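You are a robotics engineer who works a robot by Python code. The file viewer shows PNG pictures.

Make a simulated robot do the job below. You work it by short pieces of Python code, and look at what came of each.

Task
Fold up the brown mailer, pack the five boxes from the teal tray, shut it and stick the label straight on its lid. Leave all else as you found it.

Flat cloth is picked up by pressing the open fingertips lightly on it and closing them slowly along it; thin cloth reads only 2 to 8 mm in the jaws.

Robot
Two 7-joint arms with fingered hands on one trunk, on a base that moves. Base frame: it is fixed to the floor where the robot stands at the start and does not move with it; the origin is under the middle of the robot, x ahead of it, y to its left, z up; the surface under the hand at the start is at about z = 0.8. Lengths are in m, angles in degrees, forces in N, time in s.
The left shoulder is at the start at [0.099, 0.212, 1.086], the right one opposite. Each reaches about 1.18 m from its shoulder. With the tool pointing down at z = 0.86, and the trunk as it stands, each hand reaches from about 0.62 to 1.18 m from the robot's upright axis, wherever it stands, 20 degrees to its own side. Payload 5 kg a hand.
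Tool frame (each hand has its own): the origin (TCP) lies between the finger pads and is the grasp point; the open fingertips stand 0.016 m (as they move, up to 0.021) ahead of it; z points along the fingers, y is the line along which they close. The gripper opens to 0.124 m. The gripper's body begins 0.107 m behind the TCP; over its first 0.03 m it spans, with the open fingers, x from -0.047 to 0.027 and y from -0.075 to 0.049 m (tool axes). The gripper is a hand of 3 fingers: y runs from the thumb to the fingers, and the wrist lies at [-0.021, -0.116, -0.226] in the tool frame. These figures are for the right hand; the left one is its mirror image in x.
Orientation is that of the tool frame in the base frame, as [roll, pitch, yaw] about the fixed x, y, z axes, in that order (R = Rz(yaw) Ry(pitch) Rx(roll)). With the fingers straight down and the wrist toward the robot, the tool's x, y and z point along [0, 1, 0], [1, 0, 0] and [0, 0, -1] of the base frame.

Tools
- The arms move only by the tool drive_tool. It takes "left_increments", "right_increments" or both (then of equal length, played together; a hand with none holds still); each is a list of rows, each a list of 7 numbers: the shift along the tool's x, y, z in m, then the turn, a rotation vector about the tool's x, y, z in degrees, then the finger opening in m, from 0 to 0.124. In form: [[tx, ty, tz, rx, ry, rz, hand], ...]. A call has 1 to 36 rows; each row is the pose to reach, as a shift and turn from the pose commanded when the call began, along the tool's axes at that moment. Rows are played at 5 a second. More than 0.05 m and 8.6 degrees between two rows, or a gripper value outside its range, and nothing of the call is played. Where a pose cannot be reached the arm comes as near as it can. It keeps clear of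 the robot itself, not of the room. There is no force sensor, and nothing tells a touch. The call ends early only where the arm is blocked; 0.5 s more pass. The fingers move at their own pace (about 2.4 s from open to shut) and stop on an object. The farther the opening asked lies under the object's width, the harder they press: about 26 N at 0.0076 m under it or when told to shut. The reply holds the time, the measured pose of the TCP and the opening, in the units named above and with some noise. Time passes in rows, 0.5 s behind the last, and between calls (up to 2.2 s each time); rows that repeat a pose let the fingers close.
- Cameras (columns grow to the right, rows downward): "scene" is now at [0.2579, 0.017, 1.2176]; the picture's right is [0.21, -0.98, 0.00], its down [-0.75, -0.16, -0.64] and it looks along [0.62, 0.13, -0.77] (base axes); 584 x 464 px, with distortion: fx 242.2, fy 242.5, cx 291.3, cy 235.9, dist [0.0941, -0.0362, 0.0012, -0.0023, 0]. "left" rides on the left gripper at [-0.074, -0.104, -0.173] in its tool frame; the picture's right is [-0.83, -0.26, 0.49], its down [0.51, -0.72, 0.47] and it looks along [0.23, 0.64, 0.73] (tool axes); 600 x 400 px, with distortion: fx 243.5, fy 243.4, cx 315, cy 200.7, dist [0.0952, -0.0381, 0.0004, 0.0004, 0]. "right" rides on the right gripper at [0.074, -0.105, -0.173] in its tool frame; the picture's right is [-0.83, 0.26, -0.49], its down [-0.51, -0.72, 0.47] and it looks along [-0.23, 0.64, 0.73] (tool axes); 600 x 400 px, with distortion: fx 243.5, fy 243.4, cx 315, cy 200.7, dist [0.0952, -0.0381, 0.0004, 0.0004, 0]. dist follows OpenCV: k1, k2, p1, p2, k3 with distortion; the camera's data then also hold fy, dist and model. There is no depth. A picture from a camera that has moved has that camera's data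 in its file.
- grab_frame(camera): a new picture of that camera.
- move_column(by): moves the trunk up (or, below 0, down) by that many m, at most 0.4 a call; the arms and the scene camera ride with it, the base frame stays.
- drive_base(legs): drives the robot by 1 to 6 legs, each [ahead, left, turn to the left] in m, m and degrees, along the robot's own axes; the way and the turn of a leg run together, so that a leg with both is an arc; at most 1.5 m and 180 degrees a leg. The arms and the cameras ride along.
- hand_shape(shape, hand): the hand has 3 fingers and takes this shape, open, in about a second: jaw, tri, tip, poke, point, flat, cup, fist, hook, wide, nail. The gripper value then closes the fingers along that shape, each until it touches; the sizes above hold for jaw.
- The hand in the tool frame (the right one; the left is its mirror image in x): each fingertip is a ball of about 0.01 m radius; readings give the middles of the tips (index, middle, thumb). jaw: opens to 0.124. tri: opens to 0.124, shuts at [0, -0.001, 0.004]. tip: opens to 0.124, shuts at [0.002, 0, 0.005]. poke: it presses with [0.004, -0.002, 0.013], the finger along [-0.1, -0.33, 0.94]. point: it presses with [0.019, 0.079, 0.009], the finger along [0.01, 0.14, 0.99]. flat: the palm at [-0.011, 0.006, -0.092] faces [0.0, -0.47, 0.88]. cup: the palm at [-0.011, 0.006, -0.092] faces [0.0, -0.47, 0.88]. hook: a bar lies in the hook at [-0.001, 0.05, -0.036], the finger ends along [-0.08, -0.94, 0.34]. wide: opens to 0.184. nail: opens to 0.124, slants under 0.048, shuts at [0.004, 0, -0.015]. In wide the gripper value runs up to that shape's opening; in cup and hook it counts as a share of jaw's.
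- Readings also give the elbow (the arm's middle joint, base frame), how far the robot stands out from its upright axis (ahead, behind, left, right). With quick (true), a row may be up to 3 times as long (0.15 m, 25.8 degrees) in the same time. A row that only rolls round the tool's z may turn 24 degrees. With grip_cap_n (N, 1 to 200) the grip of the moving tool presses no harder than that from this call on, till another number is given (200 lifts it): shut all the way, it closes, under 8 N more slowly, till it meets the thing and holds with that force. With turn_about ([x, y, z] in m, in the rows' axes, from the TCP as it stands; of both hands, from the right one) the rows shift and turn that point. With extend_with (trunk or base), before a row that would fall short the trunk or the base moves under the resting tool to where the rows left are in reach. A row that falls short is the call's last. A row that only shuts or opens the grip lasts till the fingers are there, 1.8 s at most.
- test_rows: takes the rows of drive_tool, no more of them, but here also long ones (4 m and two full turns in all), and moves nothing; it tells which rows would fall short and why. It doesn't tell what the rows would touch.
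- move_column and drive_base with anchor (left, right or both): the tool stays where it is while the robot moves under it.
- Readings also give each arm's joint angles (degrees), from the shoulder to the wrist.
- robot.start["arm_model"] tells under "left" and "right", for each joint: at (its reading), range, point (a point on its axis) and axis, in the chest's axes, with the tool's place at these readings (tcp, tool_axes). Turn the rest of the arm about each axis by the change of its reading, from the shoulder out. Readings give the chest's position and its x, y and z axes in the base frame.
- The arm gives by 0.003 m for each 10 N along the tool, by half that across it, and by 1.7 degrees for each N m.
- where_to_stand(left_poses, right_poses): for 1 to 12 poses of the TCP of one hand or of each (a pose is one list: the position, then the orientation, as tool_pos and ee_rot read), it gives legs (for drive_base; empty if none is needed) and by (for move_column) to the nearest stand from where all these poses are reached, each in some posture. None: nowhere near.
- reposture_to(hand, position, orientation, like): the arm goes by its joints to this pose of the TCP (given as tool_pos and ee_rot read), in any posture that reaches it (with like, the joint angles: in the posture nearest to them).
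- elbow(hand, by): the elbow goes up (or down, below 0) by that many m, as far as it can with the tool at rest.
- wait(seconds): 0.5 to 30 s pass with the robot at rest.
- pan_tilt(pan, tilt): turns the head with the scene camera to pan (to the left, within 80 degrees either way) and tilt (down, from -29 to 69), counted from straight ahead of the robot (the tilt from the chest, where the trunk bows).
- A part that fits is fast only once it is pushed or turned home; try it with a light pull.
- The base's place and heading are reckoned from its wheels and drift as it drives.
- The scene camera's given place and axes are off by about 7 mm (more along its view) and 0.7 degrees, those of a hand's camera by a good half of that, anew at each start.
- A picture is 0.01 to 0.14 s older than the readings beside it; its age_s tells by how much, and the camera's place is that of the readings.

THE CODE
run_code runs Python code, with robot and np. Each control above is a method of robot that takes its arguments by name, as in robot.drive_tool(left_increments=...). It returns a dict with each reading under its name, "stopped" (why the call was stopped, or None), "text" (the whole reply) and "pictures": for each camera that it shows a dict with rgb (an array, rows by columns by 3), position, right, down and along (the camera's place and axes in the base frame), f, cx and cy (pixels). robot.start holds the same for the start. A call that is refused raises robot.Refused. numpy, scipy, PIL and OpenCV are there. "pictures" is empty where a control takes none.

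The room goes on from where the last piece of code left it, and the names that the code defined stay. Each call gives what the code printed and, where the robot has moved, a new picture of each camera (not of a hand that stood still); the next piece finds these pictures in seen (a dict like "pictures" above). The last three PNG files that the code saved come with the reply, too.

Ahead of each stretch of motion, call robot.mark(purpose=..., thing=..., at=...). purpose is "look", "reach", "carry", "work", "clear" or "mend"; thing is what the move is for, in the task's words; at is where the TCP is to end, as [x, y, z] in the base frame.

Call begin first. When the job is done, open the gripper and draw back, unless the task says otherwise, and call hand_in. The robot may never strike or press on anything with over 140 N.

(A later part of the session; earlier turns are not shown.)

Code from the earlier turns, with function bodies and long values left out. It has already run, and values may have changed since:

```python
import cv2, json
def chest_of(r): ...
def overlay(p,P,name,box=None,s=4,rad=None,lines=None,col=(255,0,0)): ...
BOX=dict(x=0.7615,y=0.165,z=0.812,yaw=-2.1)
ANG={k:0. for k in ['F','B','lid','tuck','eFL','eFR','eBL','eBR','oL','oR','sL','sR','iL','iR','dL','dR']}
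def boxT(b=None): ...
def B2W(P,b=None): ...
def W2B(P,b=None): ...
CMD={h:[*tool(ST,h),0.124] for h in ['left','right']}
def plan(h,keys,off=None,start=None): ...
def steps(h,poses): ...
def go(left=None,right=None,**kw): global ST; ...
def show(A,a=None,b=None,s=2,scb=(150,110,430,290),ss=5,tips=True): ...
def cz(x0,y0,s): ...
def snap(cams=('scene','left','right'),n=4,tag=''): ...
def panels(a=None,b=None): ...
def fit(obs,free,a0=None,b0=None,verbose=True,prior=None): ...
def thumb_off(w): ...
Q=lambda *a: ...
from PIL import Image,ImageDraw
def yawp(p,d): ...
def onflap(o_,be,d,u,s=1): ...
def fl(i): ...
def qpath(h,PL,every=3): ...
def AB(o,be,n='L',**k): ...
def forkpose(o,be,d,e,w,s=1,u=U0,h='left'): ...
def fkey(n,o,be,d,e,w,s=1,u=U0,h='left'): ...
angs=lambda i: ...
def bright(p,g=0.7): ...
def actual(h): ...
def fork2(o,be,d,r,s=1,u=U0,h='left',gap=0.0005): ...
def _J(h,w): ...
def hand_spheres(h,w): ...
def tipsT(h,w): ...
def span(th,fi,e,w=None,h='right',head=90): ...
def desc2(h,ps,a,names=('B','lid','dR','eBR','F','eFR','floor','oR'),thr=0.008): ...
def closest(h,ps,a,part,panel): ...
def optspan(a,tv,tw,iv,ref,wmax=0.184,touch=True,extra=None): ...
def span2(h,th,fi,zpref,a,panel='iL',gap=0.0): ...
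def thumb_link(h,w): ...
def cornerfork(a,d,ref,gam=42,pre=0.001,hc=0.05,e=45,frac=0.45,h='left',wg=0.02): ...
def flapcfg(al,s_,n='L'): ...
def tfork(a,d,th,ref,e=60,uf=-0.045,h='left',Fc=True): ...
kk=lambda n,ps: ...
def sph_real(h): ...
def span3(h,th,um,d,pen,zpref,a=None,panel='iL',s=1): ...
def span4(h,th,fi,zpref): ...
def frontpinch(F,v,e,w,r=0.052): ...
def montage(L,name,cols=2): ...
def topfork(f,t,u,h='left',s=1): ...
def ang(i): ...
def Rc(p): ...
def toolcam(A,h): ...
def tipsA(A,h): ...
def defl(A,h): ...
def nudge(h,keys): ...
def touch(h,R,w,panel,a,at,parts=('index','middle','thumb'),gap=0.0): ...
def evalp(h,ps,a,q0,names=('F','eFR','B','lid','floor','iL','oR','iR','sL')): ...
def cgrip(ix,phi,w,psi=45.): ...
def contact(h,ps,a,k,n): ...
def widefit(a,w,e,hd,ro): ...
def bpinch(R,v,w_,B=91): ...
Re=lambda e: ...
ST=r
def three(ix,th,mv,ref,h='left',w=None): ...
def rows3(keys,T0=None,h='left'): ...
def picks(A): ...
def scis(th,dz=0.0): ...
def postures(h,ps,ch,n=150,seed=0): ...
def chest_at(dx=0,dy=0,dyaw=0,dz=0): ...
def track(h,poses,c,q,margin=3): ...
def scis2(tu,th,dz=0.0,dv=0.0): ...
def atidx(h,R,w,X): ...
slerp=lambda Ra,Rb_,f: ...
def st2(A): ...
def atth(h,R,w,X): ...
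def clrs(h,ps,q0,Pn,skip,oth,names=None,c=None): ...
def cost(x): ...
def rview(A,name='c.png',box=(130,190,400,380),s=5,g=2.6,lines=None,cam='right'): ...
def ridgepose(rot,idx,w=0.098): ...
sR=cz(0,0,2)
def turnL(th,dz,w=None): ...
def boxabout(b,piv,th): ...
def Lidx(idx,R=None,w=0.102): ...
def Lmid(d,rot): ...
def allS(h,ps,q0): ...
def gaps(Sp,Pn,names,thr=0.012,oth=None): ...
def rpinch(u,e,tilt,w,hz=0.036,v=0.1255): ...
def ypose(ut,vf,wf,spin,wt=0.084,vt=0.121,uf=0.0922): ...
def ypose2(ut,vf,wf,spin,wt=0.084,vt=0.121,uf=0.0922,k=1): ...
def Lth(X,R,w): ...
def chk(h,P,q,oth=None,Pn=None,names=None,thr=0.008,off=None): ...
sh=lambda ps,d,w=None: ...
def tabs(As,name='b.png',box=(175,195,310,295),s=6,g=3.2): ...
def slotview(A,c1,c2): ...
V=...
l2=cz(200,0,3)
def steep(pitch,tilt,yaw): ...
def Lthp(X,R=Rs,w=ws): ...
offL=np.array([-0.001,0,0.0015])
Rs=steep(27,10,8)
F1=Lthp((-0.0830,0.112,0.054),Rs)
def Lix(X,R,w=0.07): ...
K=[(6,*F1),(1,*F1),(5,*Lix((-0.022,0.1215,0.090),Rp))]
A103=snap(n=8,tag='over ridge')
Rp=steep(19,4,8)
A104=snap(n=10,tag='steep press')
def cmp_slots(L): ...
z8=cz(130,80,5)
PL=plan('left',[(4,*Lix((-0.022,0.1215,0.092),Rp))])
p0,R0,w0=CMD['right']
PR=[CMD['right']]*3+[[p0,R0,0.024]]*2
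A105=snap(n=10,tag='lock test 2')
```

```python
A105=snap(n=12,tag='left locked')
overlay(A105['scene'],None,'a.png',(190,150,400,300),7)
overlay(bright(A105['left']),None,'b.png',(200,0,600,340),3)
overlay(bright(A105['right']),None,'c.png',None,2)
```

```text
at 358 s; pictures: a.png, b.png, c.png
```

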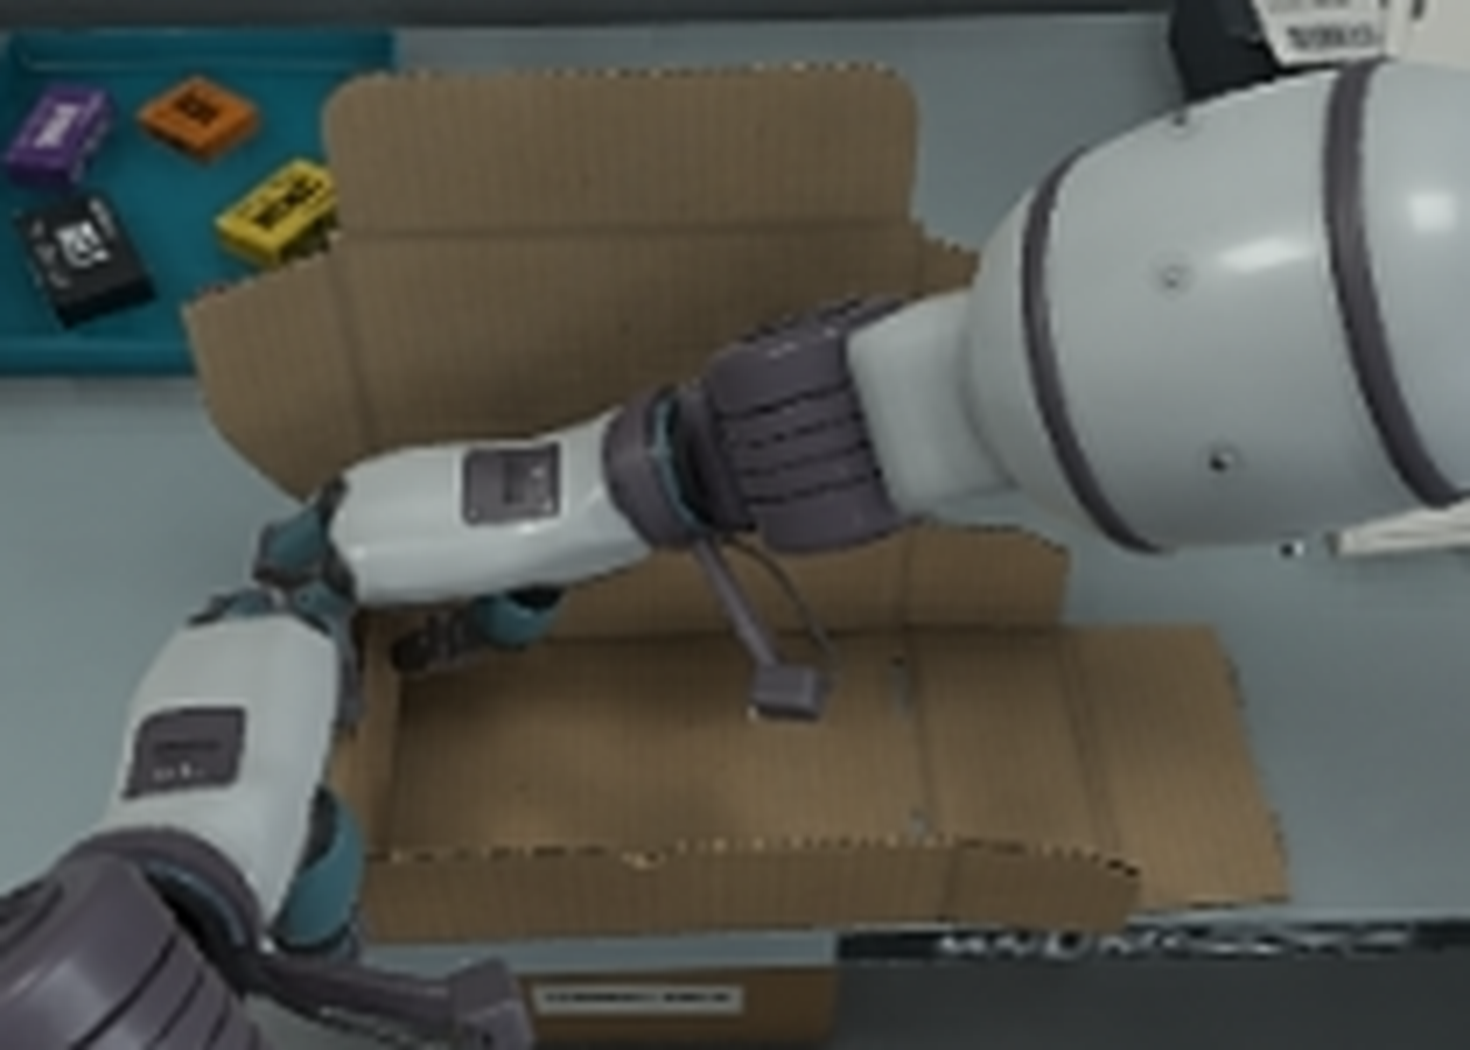

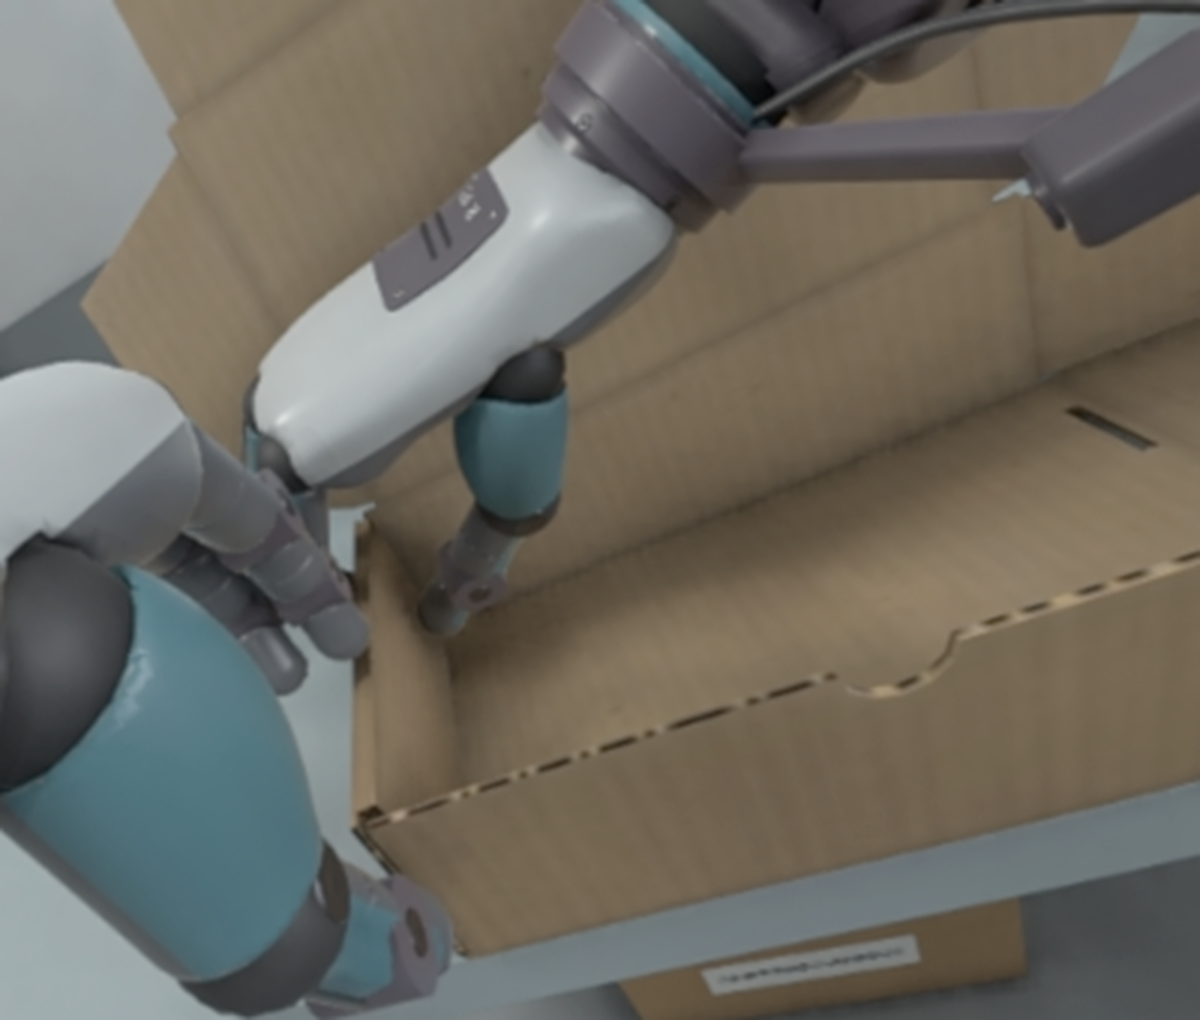

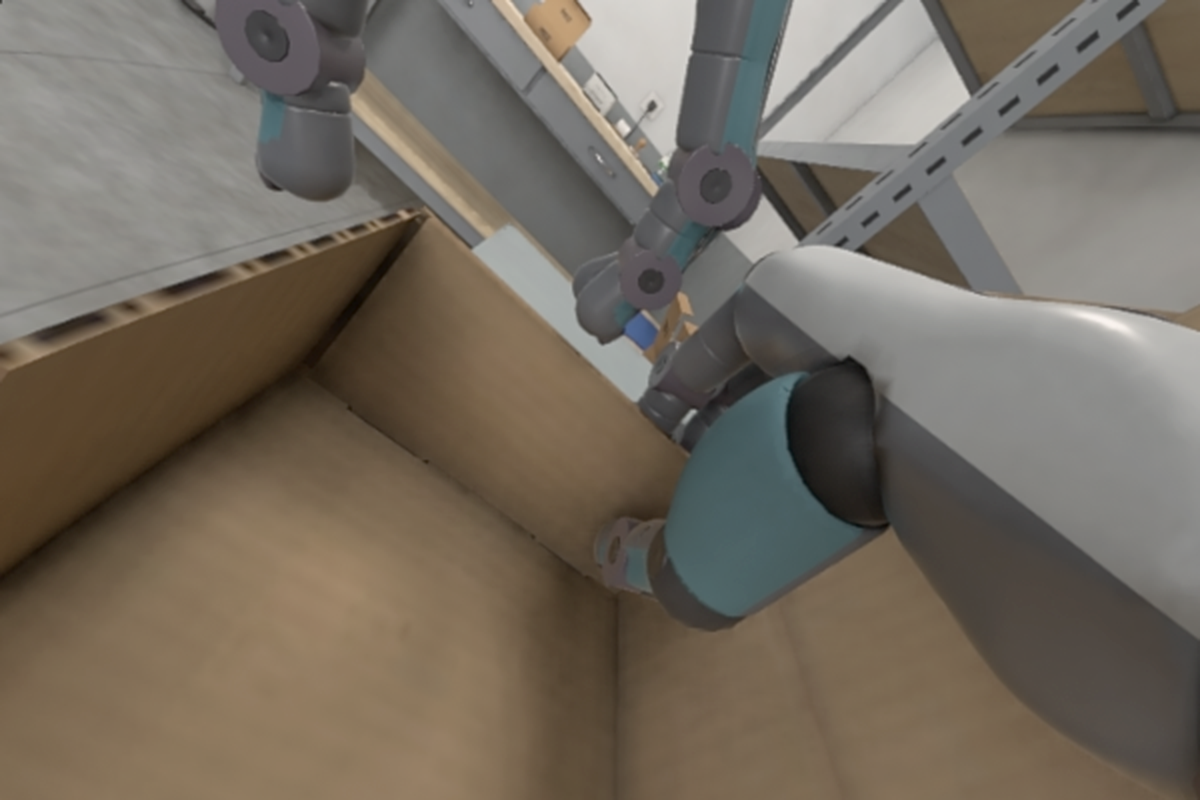

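```python
S_=A105['scene']; L_=A105['left']; R_=A105['right']; s7=cz(190,150,7)
ANG.update(oL=90,sL=90,iL=90,B=85,F=89)
obs=[(S_,'lid',(0.315,0.113),s7(336,235)),(S_,'lid',(0.315,-0.113),s7(913,221)),(S_,'dL',(0.286,0.181),s7(182,307)),(S_,'tuck',((0.381,0.1),(0.381,-0.1)),s7(600,72)),
 (S_,'iR',(-0.0757,-0.2793),s7(1290,899)),(S_,'iR',(0.0757,-0.2793),s7(1214,626)),(S_,'floor',(0.0804,-0.1262),s7(906,626)),(S_,'F',(-0.1548,-0.1262,-0.0014),s7(957,842)),
 (S_,'eBR',(0.1497,-0.177),s7(1022,529)),(S_,'eBR',(0.137,-0.2025),s7(1068,549)),(S_,'eFR',(-0.137,-0.2025),s7(1139,870)),(S_,'eFR',(-0.089,-0.2025),s7(1128,928)),(S_,'F',((-0.0818,0.1,-0.0027),(-0.0818,-0.1,-0.0027)),s7(600,940)),
 (L_,'lid',(0.315,0.118),l2(168,130)),(L_,'dL',(0.286,0.181),l2(81,304)),(L_,'floor',(0.06,-0.1225),l2(1072,410)),(L_,'floor',(0.0265,-0.1225),l2(1150,446)),
 (L_,'B',(0.155,-0.118),l2(993,201)),(L_,'B',(0.155,0.118),l2(375,505)),(L_,'B',((0.155,0.118),(0.155,-0.118)),l2(750,325)),(L_,'floor',((0.0804,0.118),(0.0804,-0.118)),l2(800,485)),
 (L_,'F',(-0.1548,0.013,-0.0014),l2(838,677)),(L_,'F',(-0.1548,-0.013,-0.0014),l2(955,634)),(L_,'F',(-0.0818,0.1262,-0.0027),l2(468,955)),(L_,'F',((-0.0818,0.1,-0.0027),(-0.0818,-0.1,-0.0027)),l2(1190,783)),(L_,'oL',(-0.083,0.202,-0.0027),l2(353,830)),
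 (R_,'F',(-0.1548,0.1262,-0.0014),sR(418,210)),(R_,'floor',((-0.0804,0.1),(-0.0804,0)),sR(5,575)),(R_,'floor',((0.0804,0.1),(0.0804,0)),sR(618,790)),(R_,'floor',(-0.0265,0.12),z8(415,757)),(R_,'floor',(-0.06,0.12),z8(218,621)),(R_,'B',((0.155,0.118),(0.155,-0.118)),sR(838,780))]
a,b=fit(obs,['x','y','z','yaw','B','F','lid','tuck','dL','eFR','eBR'],prior=0.03)
show(A105,a,b)
```

```text
{'x': (np.float64(0.7228), np.float64(0.4)), 'y': (np.float64(0.1877), np.float64(0.4)), 'z': (np.float64(0.8018), np.float64(0.3)), 'yaw': (np.float64(1.4275), np.float64(0.1)), 'B': (np.float64(83.8), np.float64(1.0)), 'F': (np.float64(88.6), np.float64(0.5)), 'lid': (np.float64(0.7), np.float64(1.9)), 'tuck': (np.float64(-3.8), np.float64(7.1)), 'dL': (np.float64(5.8), np.float64(4.8)), 'eFR': (np.float64(-5.6), np.float64(1.8)), 'eBR': (np.float64(1.0), np.float64(3.1))}
res [0.5 1.  0.9 0.  0.7 0.7 1.1 0.2 0.5 0.2 0.3 1.3 0.1 0.9 0.6 0.6 0.6 2.4 1.6 0.2 0.9 4.2 3.9 2.9 0.4 0.9 0.3 0.6 1.  1.2 1.2 0. ]
at 358 s; pictures: a.png, b.png, c.png
```

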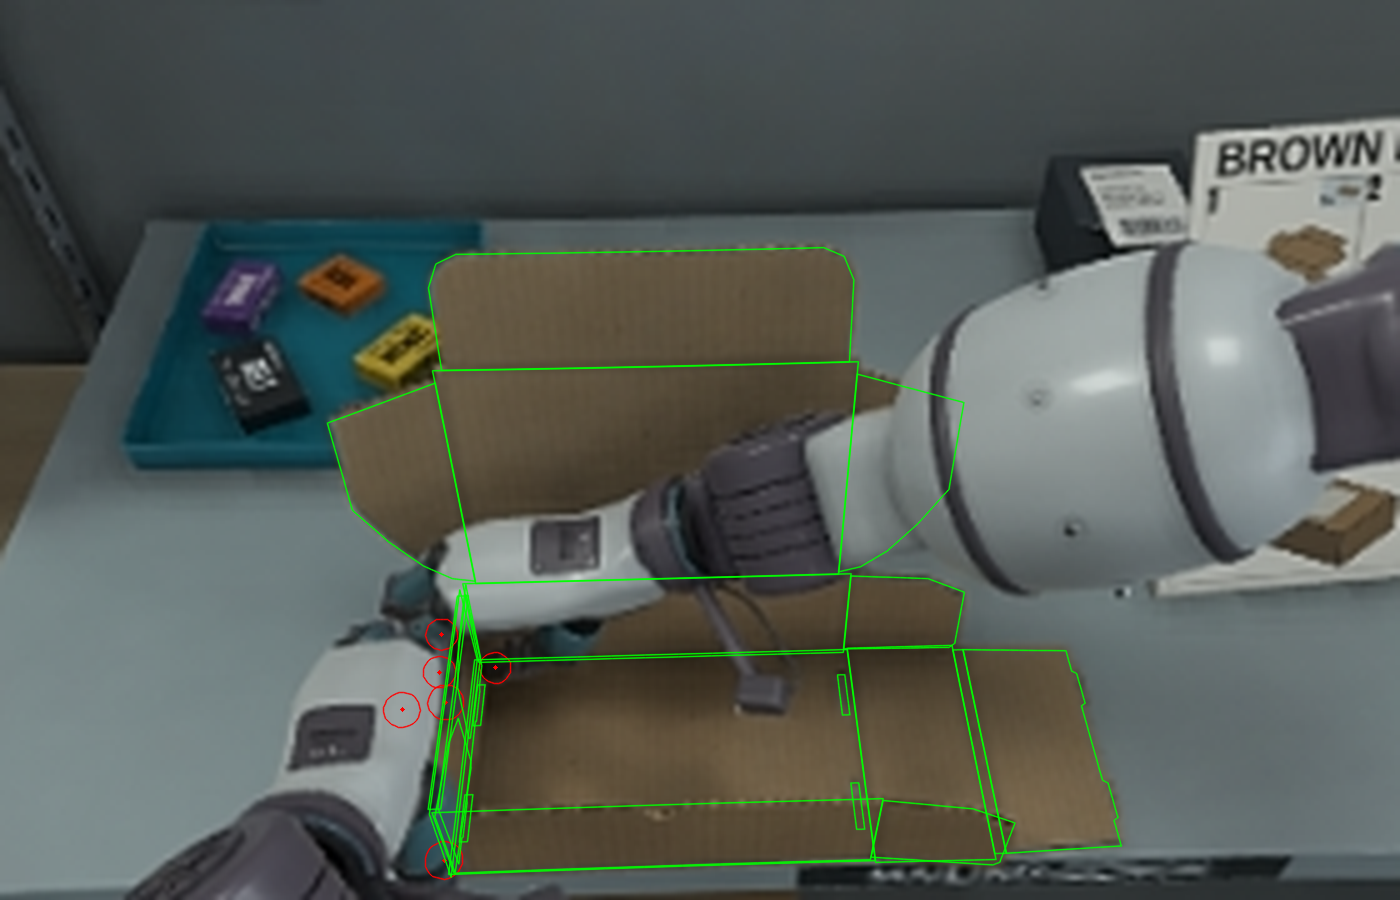

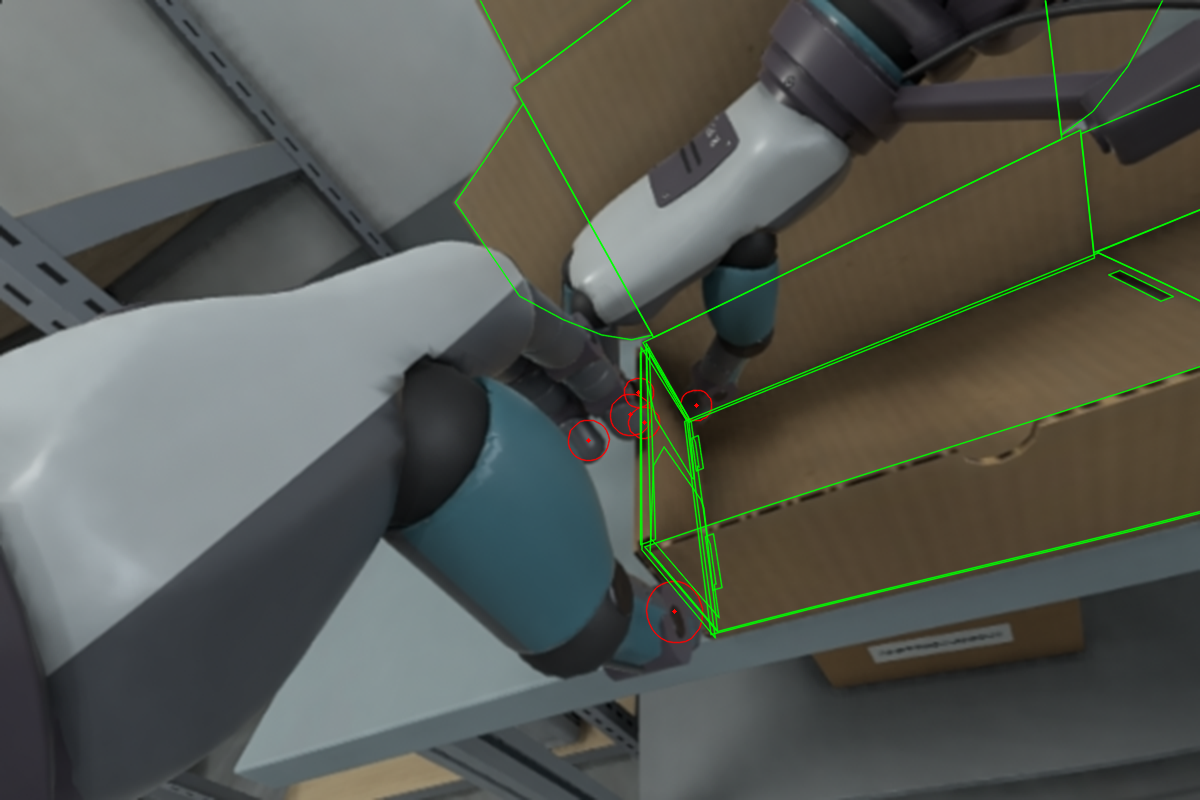

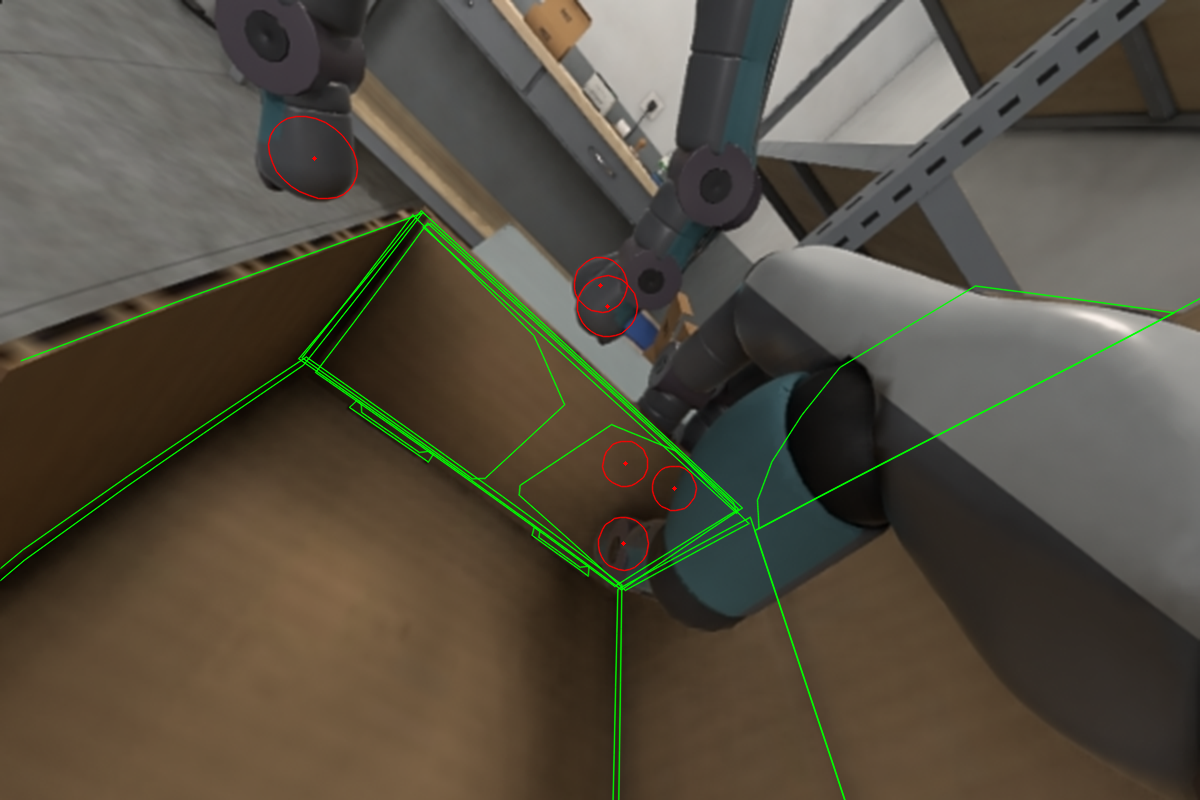

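```python
BOX.update(x=0.7228,y=0.1877,z=0.8027,yaw=1.43); Bm=boxT()[:3,:3]; ANG.update(B=84,F=88.6,lid=0,tuck=0,dL=5,eFR=-5.6,eBR=0,eBL=90,eFL=90)
b0=dict(BOX); b1=dict(x=0.701,y=0.1877,z=0.8027,yaw=-1.5)
Tm=boxT(b1)@np.linalg.inv(boxT(b0))
def moved(ps,T): return [T[:3,:3]@ps[0]+T[:3,3],T[:3,:3]@ps[1],ps[2]]
BOX.update(b1); Bm=boxT()[:3,:3]
ALL=[k for k in panels() if not k.startswith('slot')]
def earpose(T,Fm,e=22,wz=0.038):
    T=np.array(T,float); Fm=np.array(Fm,float); d=Fm-T; D=np.linalg.norm(d); h=90+np.degrees(np.arctan2(d[1],d[0])); w=min(0.124,(D-0.021)/0.992)
    R=Q(h,e,90); return [B2W((*T,wz))-R@thumb_off(w),R,w]
def pol(s,r,ph): return np.array([s*(0.0818+(0.004 if s>0 else 0.001)-r*np.sin(np.radians(ph))),-0.1262-r*np.cos(np.radians(ph))])
def fm(T,h): return T+0.144*np.array([np.sin(np.radians(h)),-np.cos(np.radians(h))])
T0=pol(-1,0.058,-24); T1=pol(-1,0.06,15); T2=pol(-1,0.062,56)
EK=[earpose(T0,fm(T0,58)),earpose(T1,fm(T1,58)),earpose(T2,fm(T2,62)),earpose(T2,fm(T2,82)),earpose(pol(-1,0.055,62),pol(1,0.052,15)),earpose(pol(-1,0.047,75),pol(1,0.046,55)),earpose(pol(-1,0.04,91),pol(1,0.04,91))]
def pinpose(fv,fw,u=-0.002,pv=0.0,pw=0.0095):
    d=np.array([fv-pv,fw-pw]); D=np.linalg.norm(d); e=np.degrees(np.arctan2(-d[0],d[1])); w=min(0.124,(D-0.021)/0.992); R=Q(-90,e,0)
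    return [B2W((u,pv,pw))-R@thumb_off(w),R,w],e
LH,e1=pinpose(-0.118,0.085); LD,e2=pinpose(-0.128,0.043); print(e1,e2,LH[2],LD[2])
ch=chest_of(ST); qL=np.array(ST['left_joint angles']); qR=np.array(ST['right_joint angles'])
SLh,qLh,err=allS('left',LH,qL); print('hover',qLh.round(0),err,gaps(SLh,panels({'eFR':105,'eBR':105}),ALL,thr=0.015))
SLd,qLd,err=allS('left',LD,qLh); print('down',qLd.round(0),err,gaps(SLd,panels({'eFR':105,'eBR':105,'oR':65}),ALL,thr=0.015),W2B(tipsT('left',LD[2])@LD[1].T+LD[0]).round(3))
q=np.array([50,40,-60,90,60,0,0.])
for ps,(f_,b_) in zip(EK,[(-6,0),(27,0),(67,0),(67,0),(74,27),(88,68),(105,105)]):
    Sp,q,err=allS('right',ps,q); print(q.round(0),round(err,3),round(ps[2],3),gaps(Sp,panels({'eFR':f_,'eBR':b_}),ALL,thr=0.012,oth=SLh if b_<100 else SLd))
```

```text
57.38764675315023 75.33358088621337 0.120046956019007 0.1122088570806375
hover [ 51.  35. -48.  98. 107. -54. -69.] 3.559899986982744e-06 {'in-eFR': 14, 'mi-eBR': 11, 'th-floor': -1, 'wr-dL': 14, 'th-table': 2}
down [ 58.  34. -55. 100.  87. -58. -50.] 2.0682891409788444e-07 {'in-eFR': 2, 'in-oR': 8, 'mi-eBR': 9, 'mi-oR': 7, 'th-floor': -1, 'wr-lid': 14, 'wr-dL': 13, 'th-table': 2} [[-0.011 -0.128  0.041]
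 [ 0.014 -0.128  0.04 ]
 [-0.002  0.     0.009]]
[ 29.  66. -59. 123. 131.  39.  -1.] 0.0 0.124 {'th-eFR': 6}
[ 33.  65. -59. 120. 135.  36.  -2.] 0.0 0.124 {'th-eFR': 1}
[ 39.  61. -61. 116. 139.  30.  -7.] 0.0 0.124 {'th-eFR': 0}
[ 40.  59. -55. 107. 136.   2.  -8.] 0.0 0.124 {'in-eBR': -1, 'th-eFR': 0}
[ 38.  60. -57. 112. 138.  11.  -9.] 0.0 0.089 {'in-eBR': -3, 'mi-eBR': 2, 'th-eFR': 0}
[ 40.  60. -59. 112. 137.   9. -10.] 0.0 0.066 {'in-eBR': -5, 'mi-eBR': 4, 'th-eFR': -1}
[ 43.  58. -59. 109. 137.  -2. -11.] 0.0 0.068 {'in-eBR': -5, 'mi-eBR': 3, 'th-eFR': -2}
at 358 s; pictures: none, as the robot has not moved
```

```python
p0,R0,w0=CMD['right']; ps1=moved([p0,R0,0.0],Tm)
PR=[[p0,R0,0.0]]*2+plan('right',[(6,*ps1)],start=[p0,R0,0.0])
pl,Rl,wl=CMD['left']
Lw=[pl+np.array([-0.035,0.02,0.045]),slerp(Rl,LH[1],0.3),0.085]
PL=plan('left',[(8,*Lw)]); print(steps('left',PL),steps('right',PR))
robot.mark(purpose='carry',thing='mailer, to let its right flap overhang the bench',at=PR[-1][0].tolist())
r=go(PL,PR)
A106=snap(n=8,tag='pulled'); st2(A106); show(A106)
```

```text
(np.float64(0.009321881171034878), np.float64(4.651346020089258)) (np.float64(0.003213941285660395), np.float64(0.5968789732865554))
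left pos [0.6175 0.3312 0.9302] err mm [1.4 0.8 2.6] rot err [0.  0.  0.2] w 0.0866 jaw q [ 28.  68. -39. 141.   6. -44.  63.] elb [0.21 0.81 1.11]
right pos [0.753  0.309  0.8435] err mm [2.5 1.2 2.3] rot err [ 0.1 -0.   0.2] w 0.0087 jaw q [ 102.   27. -118.   96.   21.    7.   40.] elb [ 0.58 -0.24  1.23]
t 360.1 stopped None
["left joints allow a turn about the tool's z of: [30.0, -20.0]", "right joints allow a turn about the tool's z of: [120.0, -180.0]"]
[[-0.0444, 0.1177, 0.1446], [-0.0349, 0.1406, 0.1421], [-0.1325, 0.1558, 0.1032]] (array([0.8, 1.1, 2.4]), array([-0. ,  0. ,  0.1])) 
 [[0.0377, 0.1335, 0.0402], [0.0636, 0.1353, 0.0466], [0.0497, 0.1104, 0.0345]] (array([1.5, 0.1, 2.7]), array([ 0.2, -0. ,  0. ]))
at 360 s; pictures: scene, right, left, a.png, b.png, c.png
```

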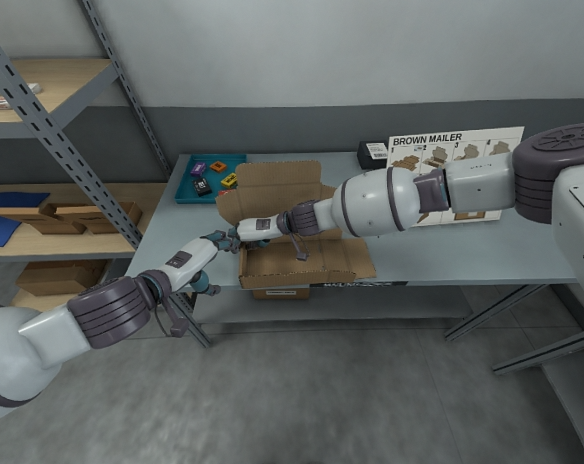

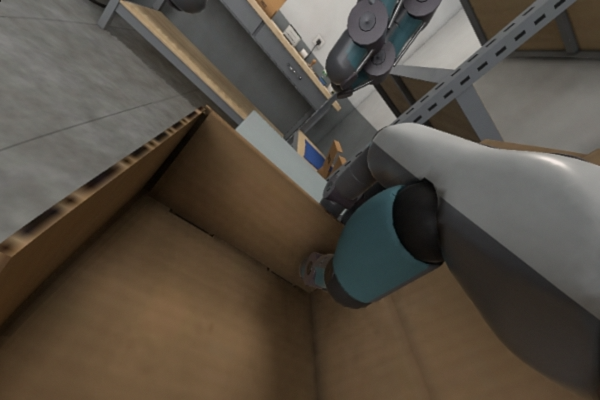

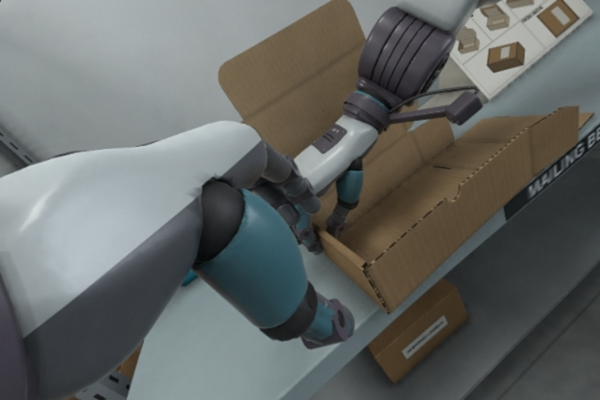

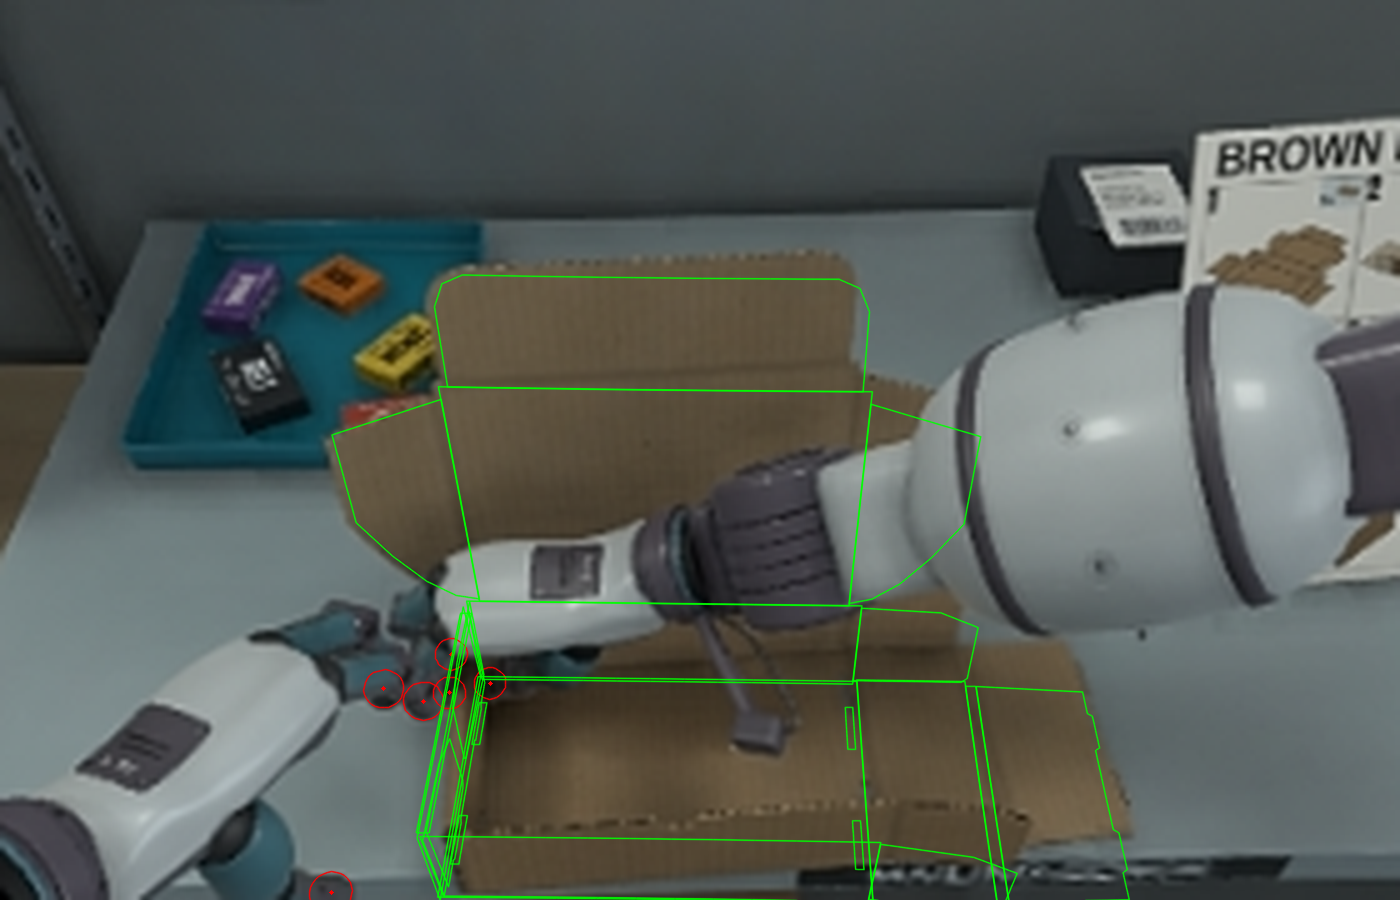

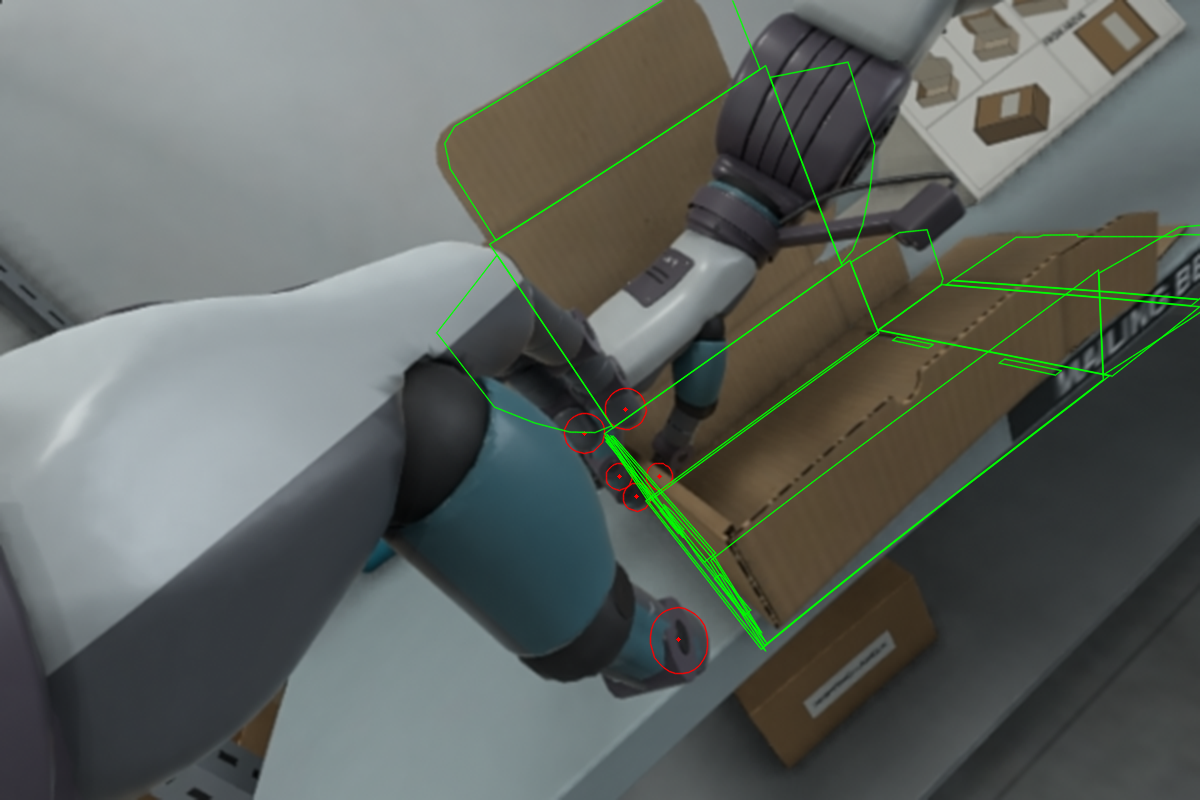

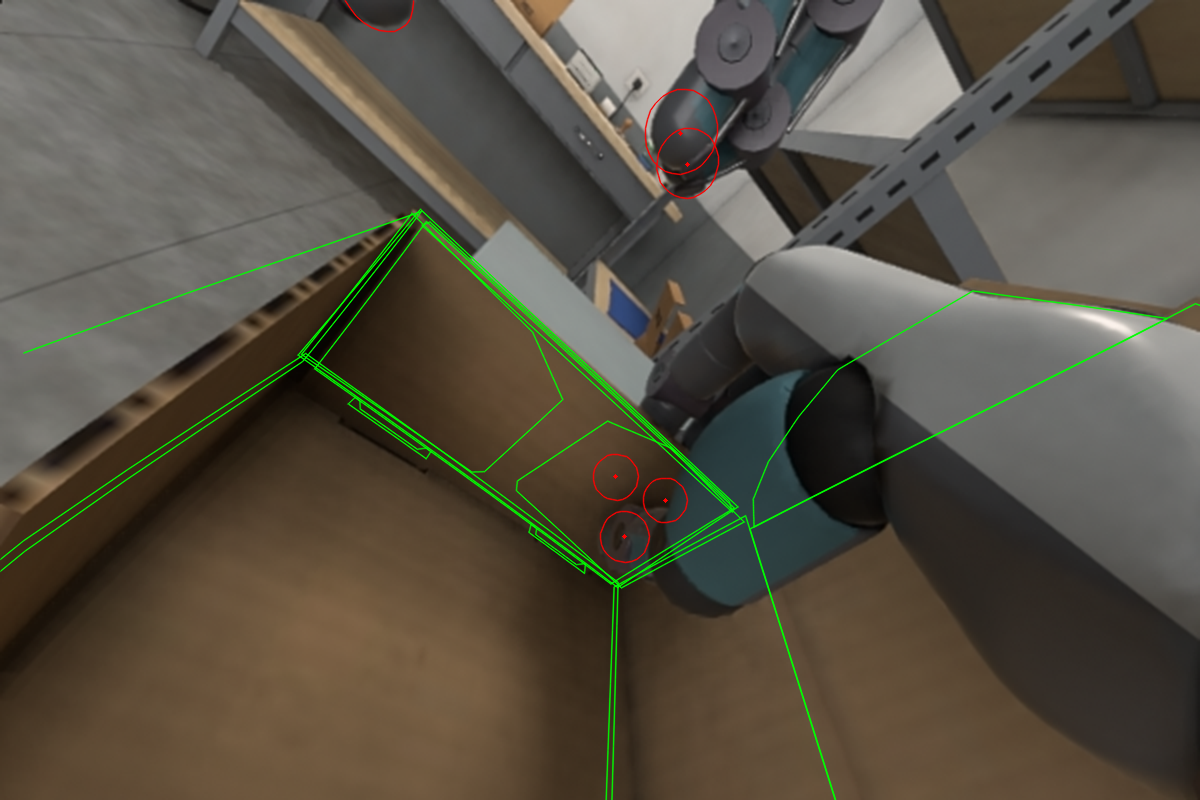

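```python
overlay(A106['scene'],None,'a.png',(190,150,400,300),7)
overlay(bright(A106['left']),None,'b.png',(200,0,600,340),3)
rview(A106,box=(130,80,400,320),s=5)
```

```text
at 360 s; pictures: a.png, b.png, c.png
```

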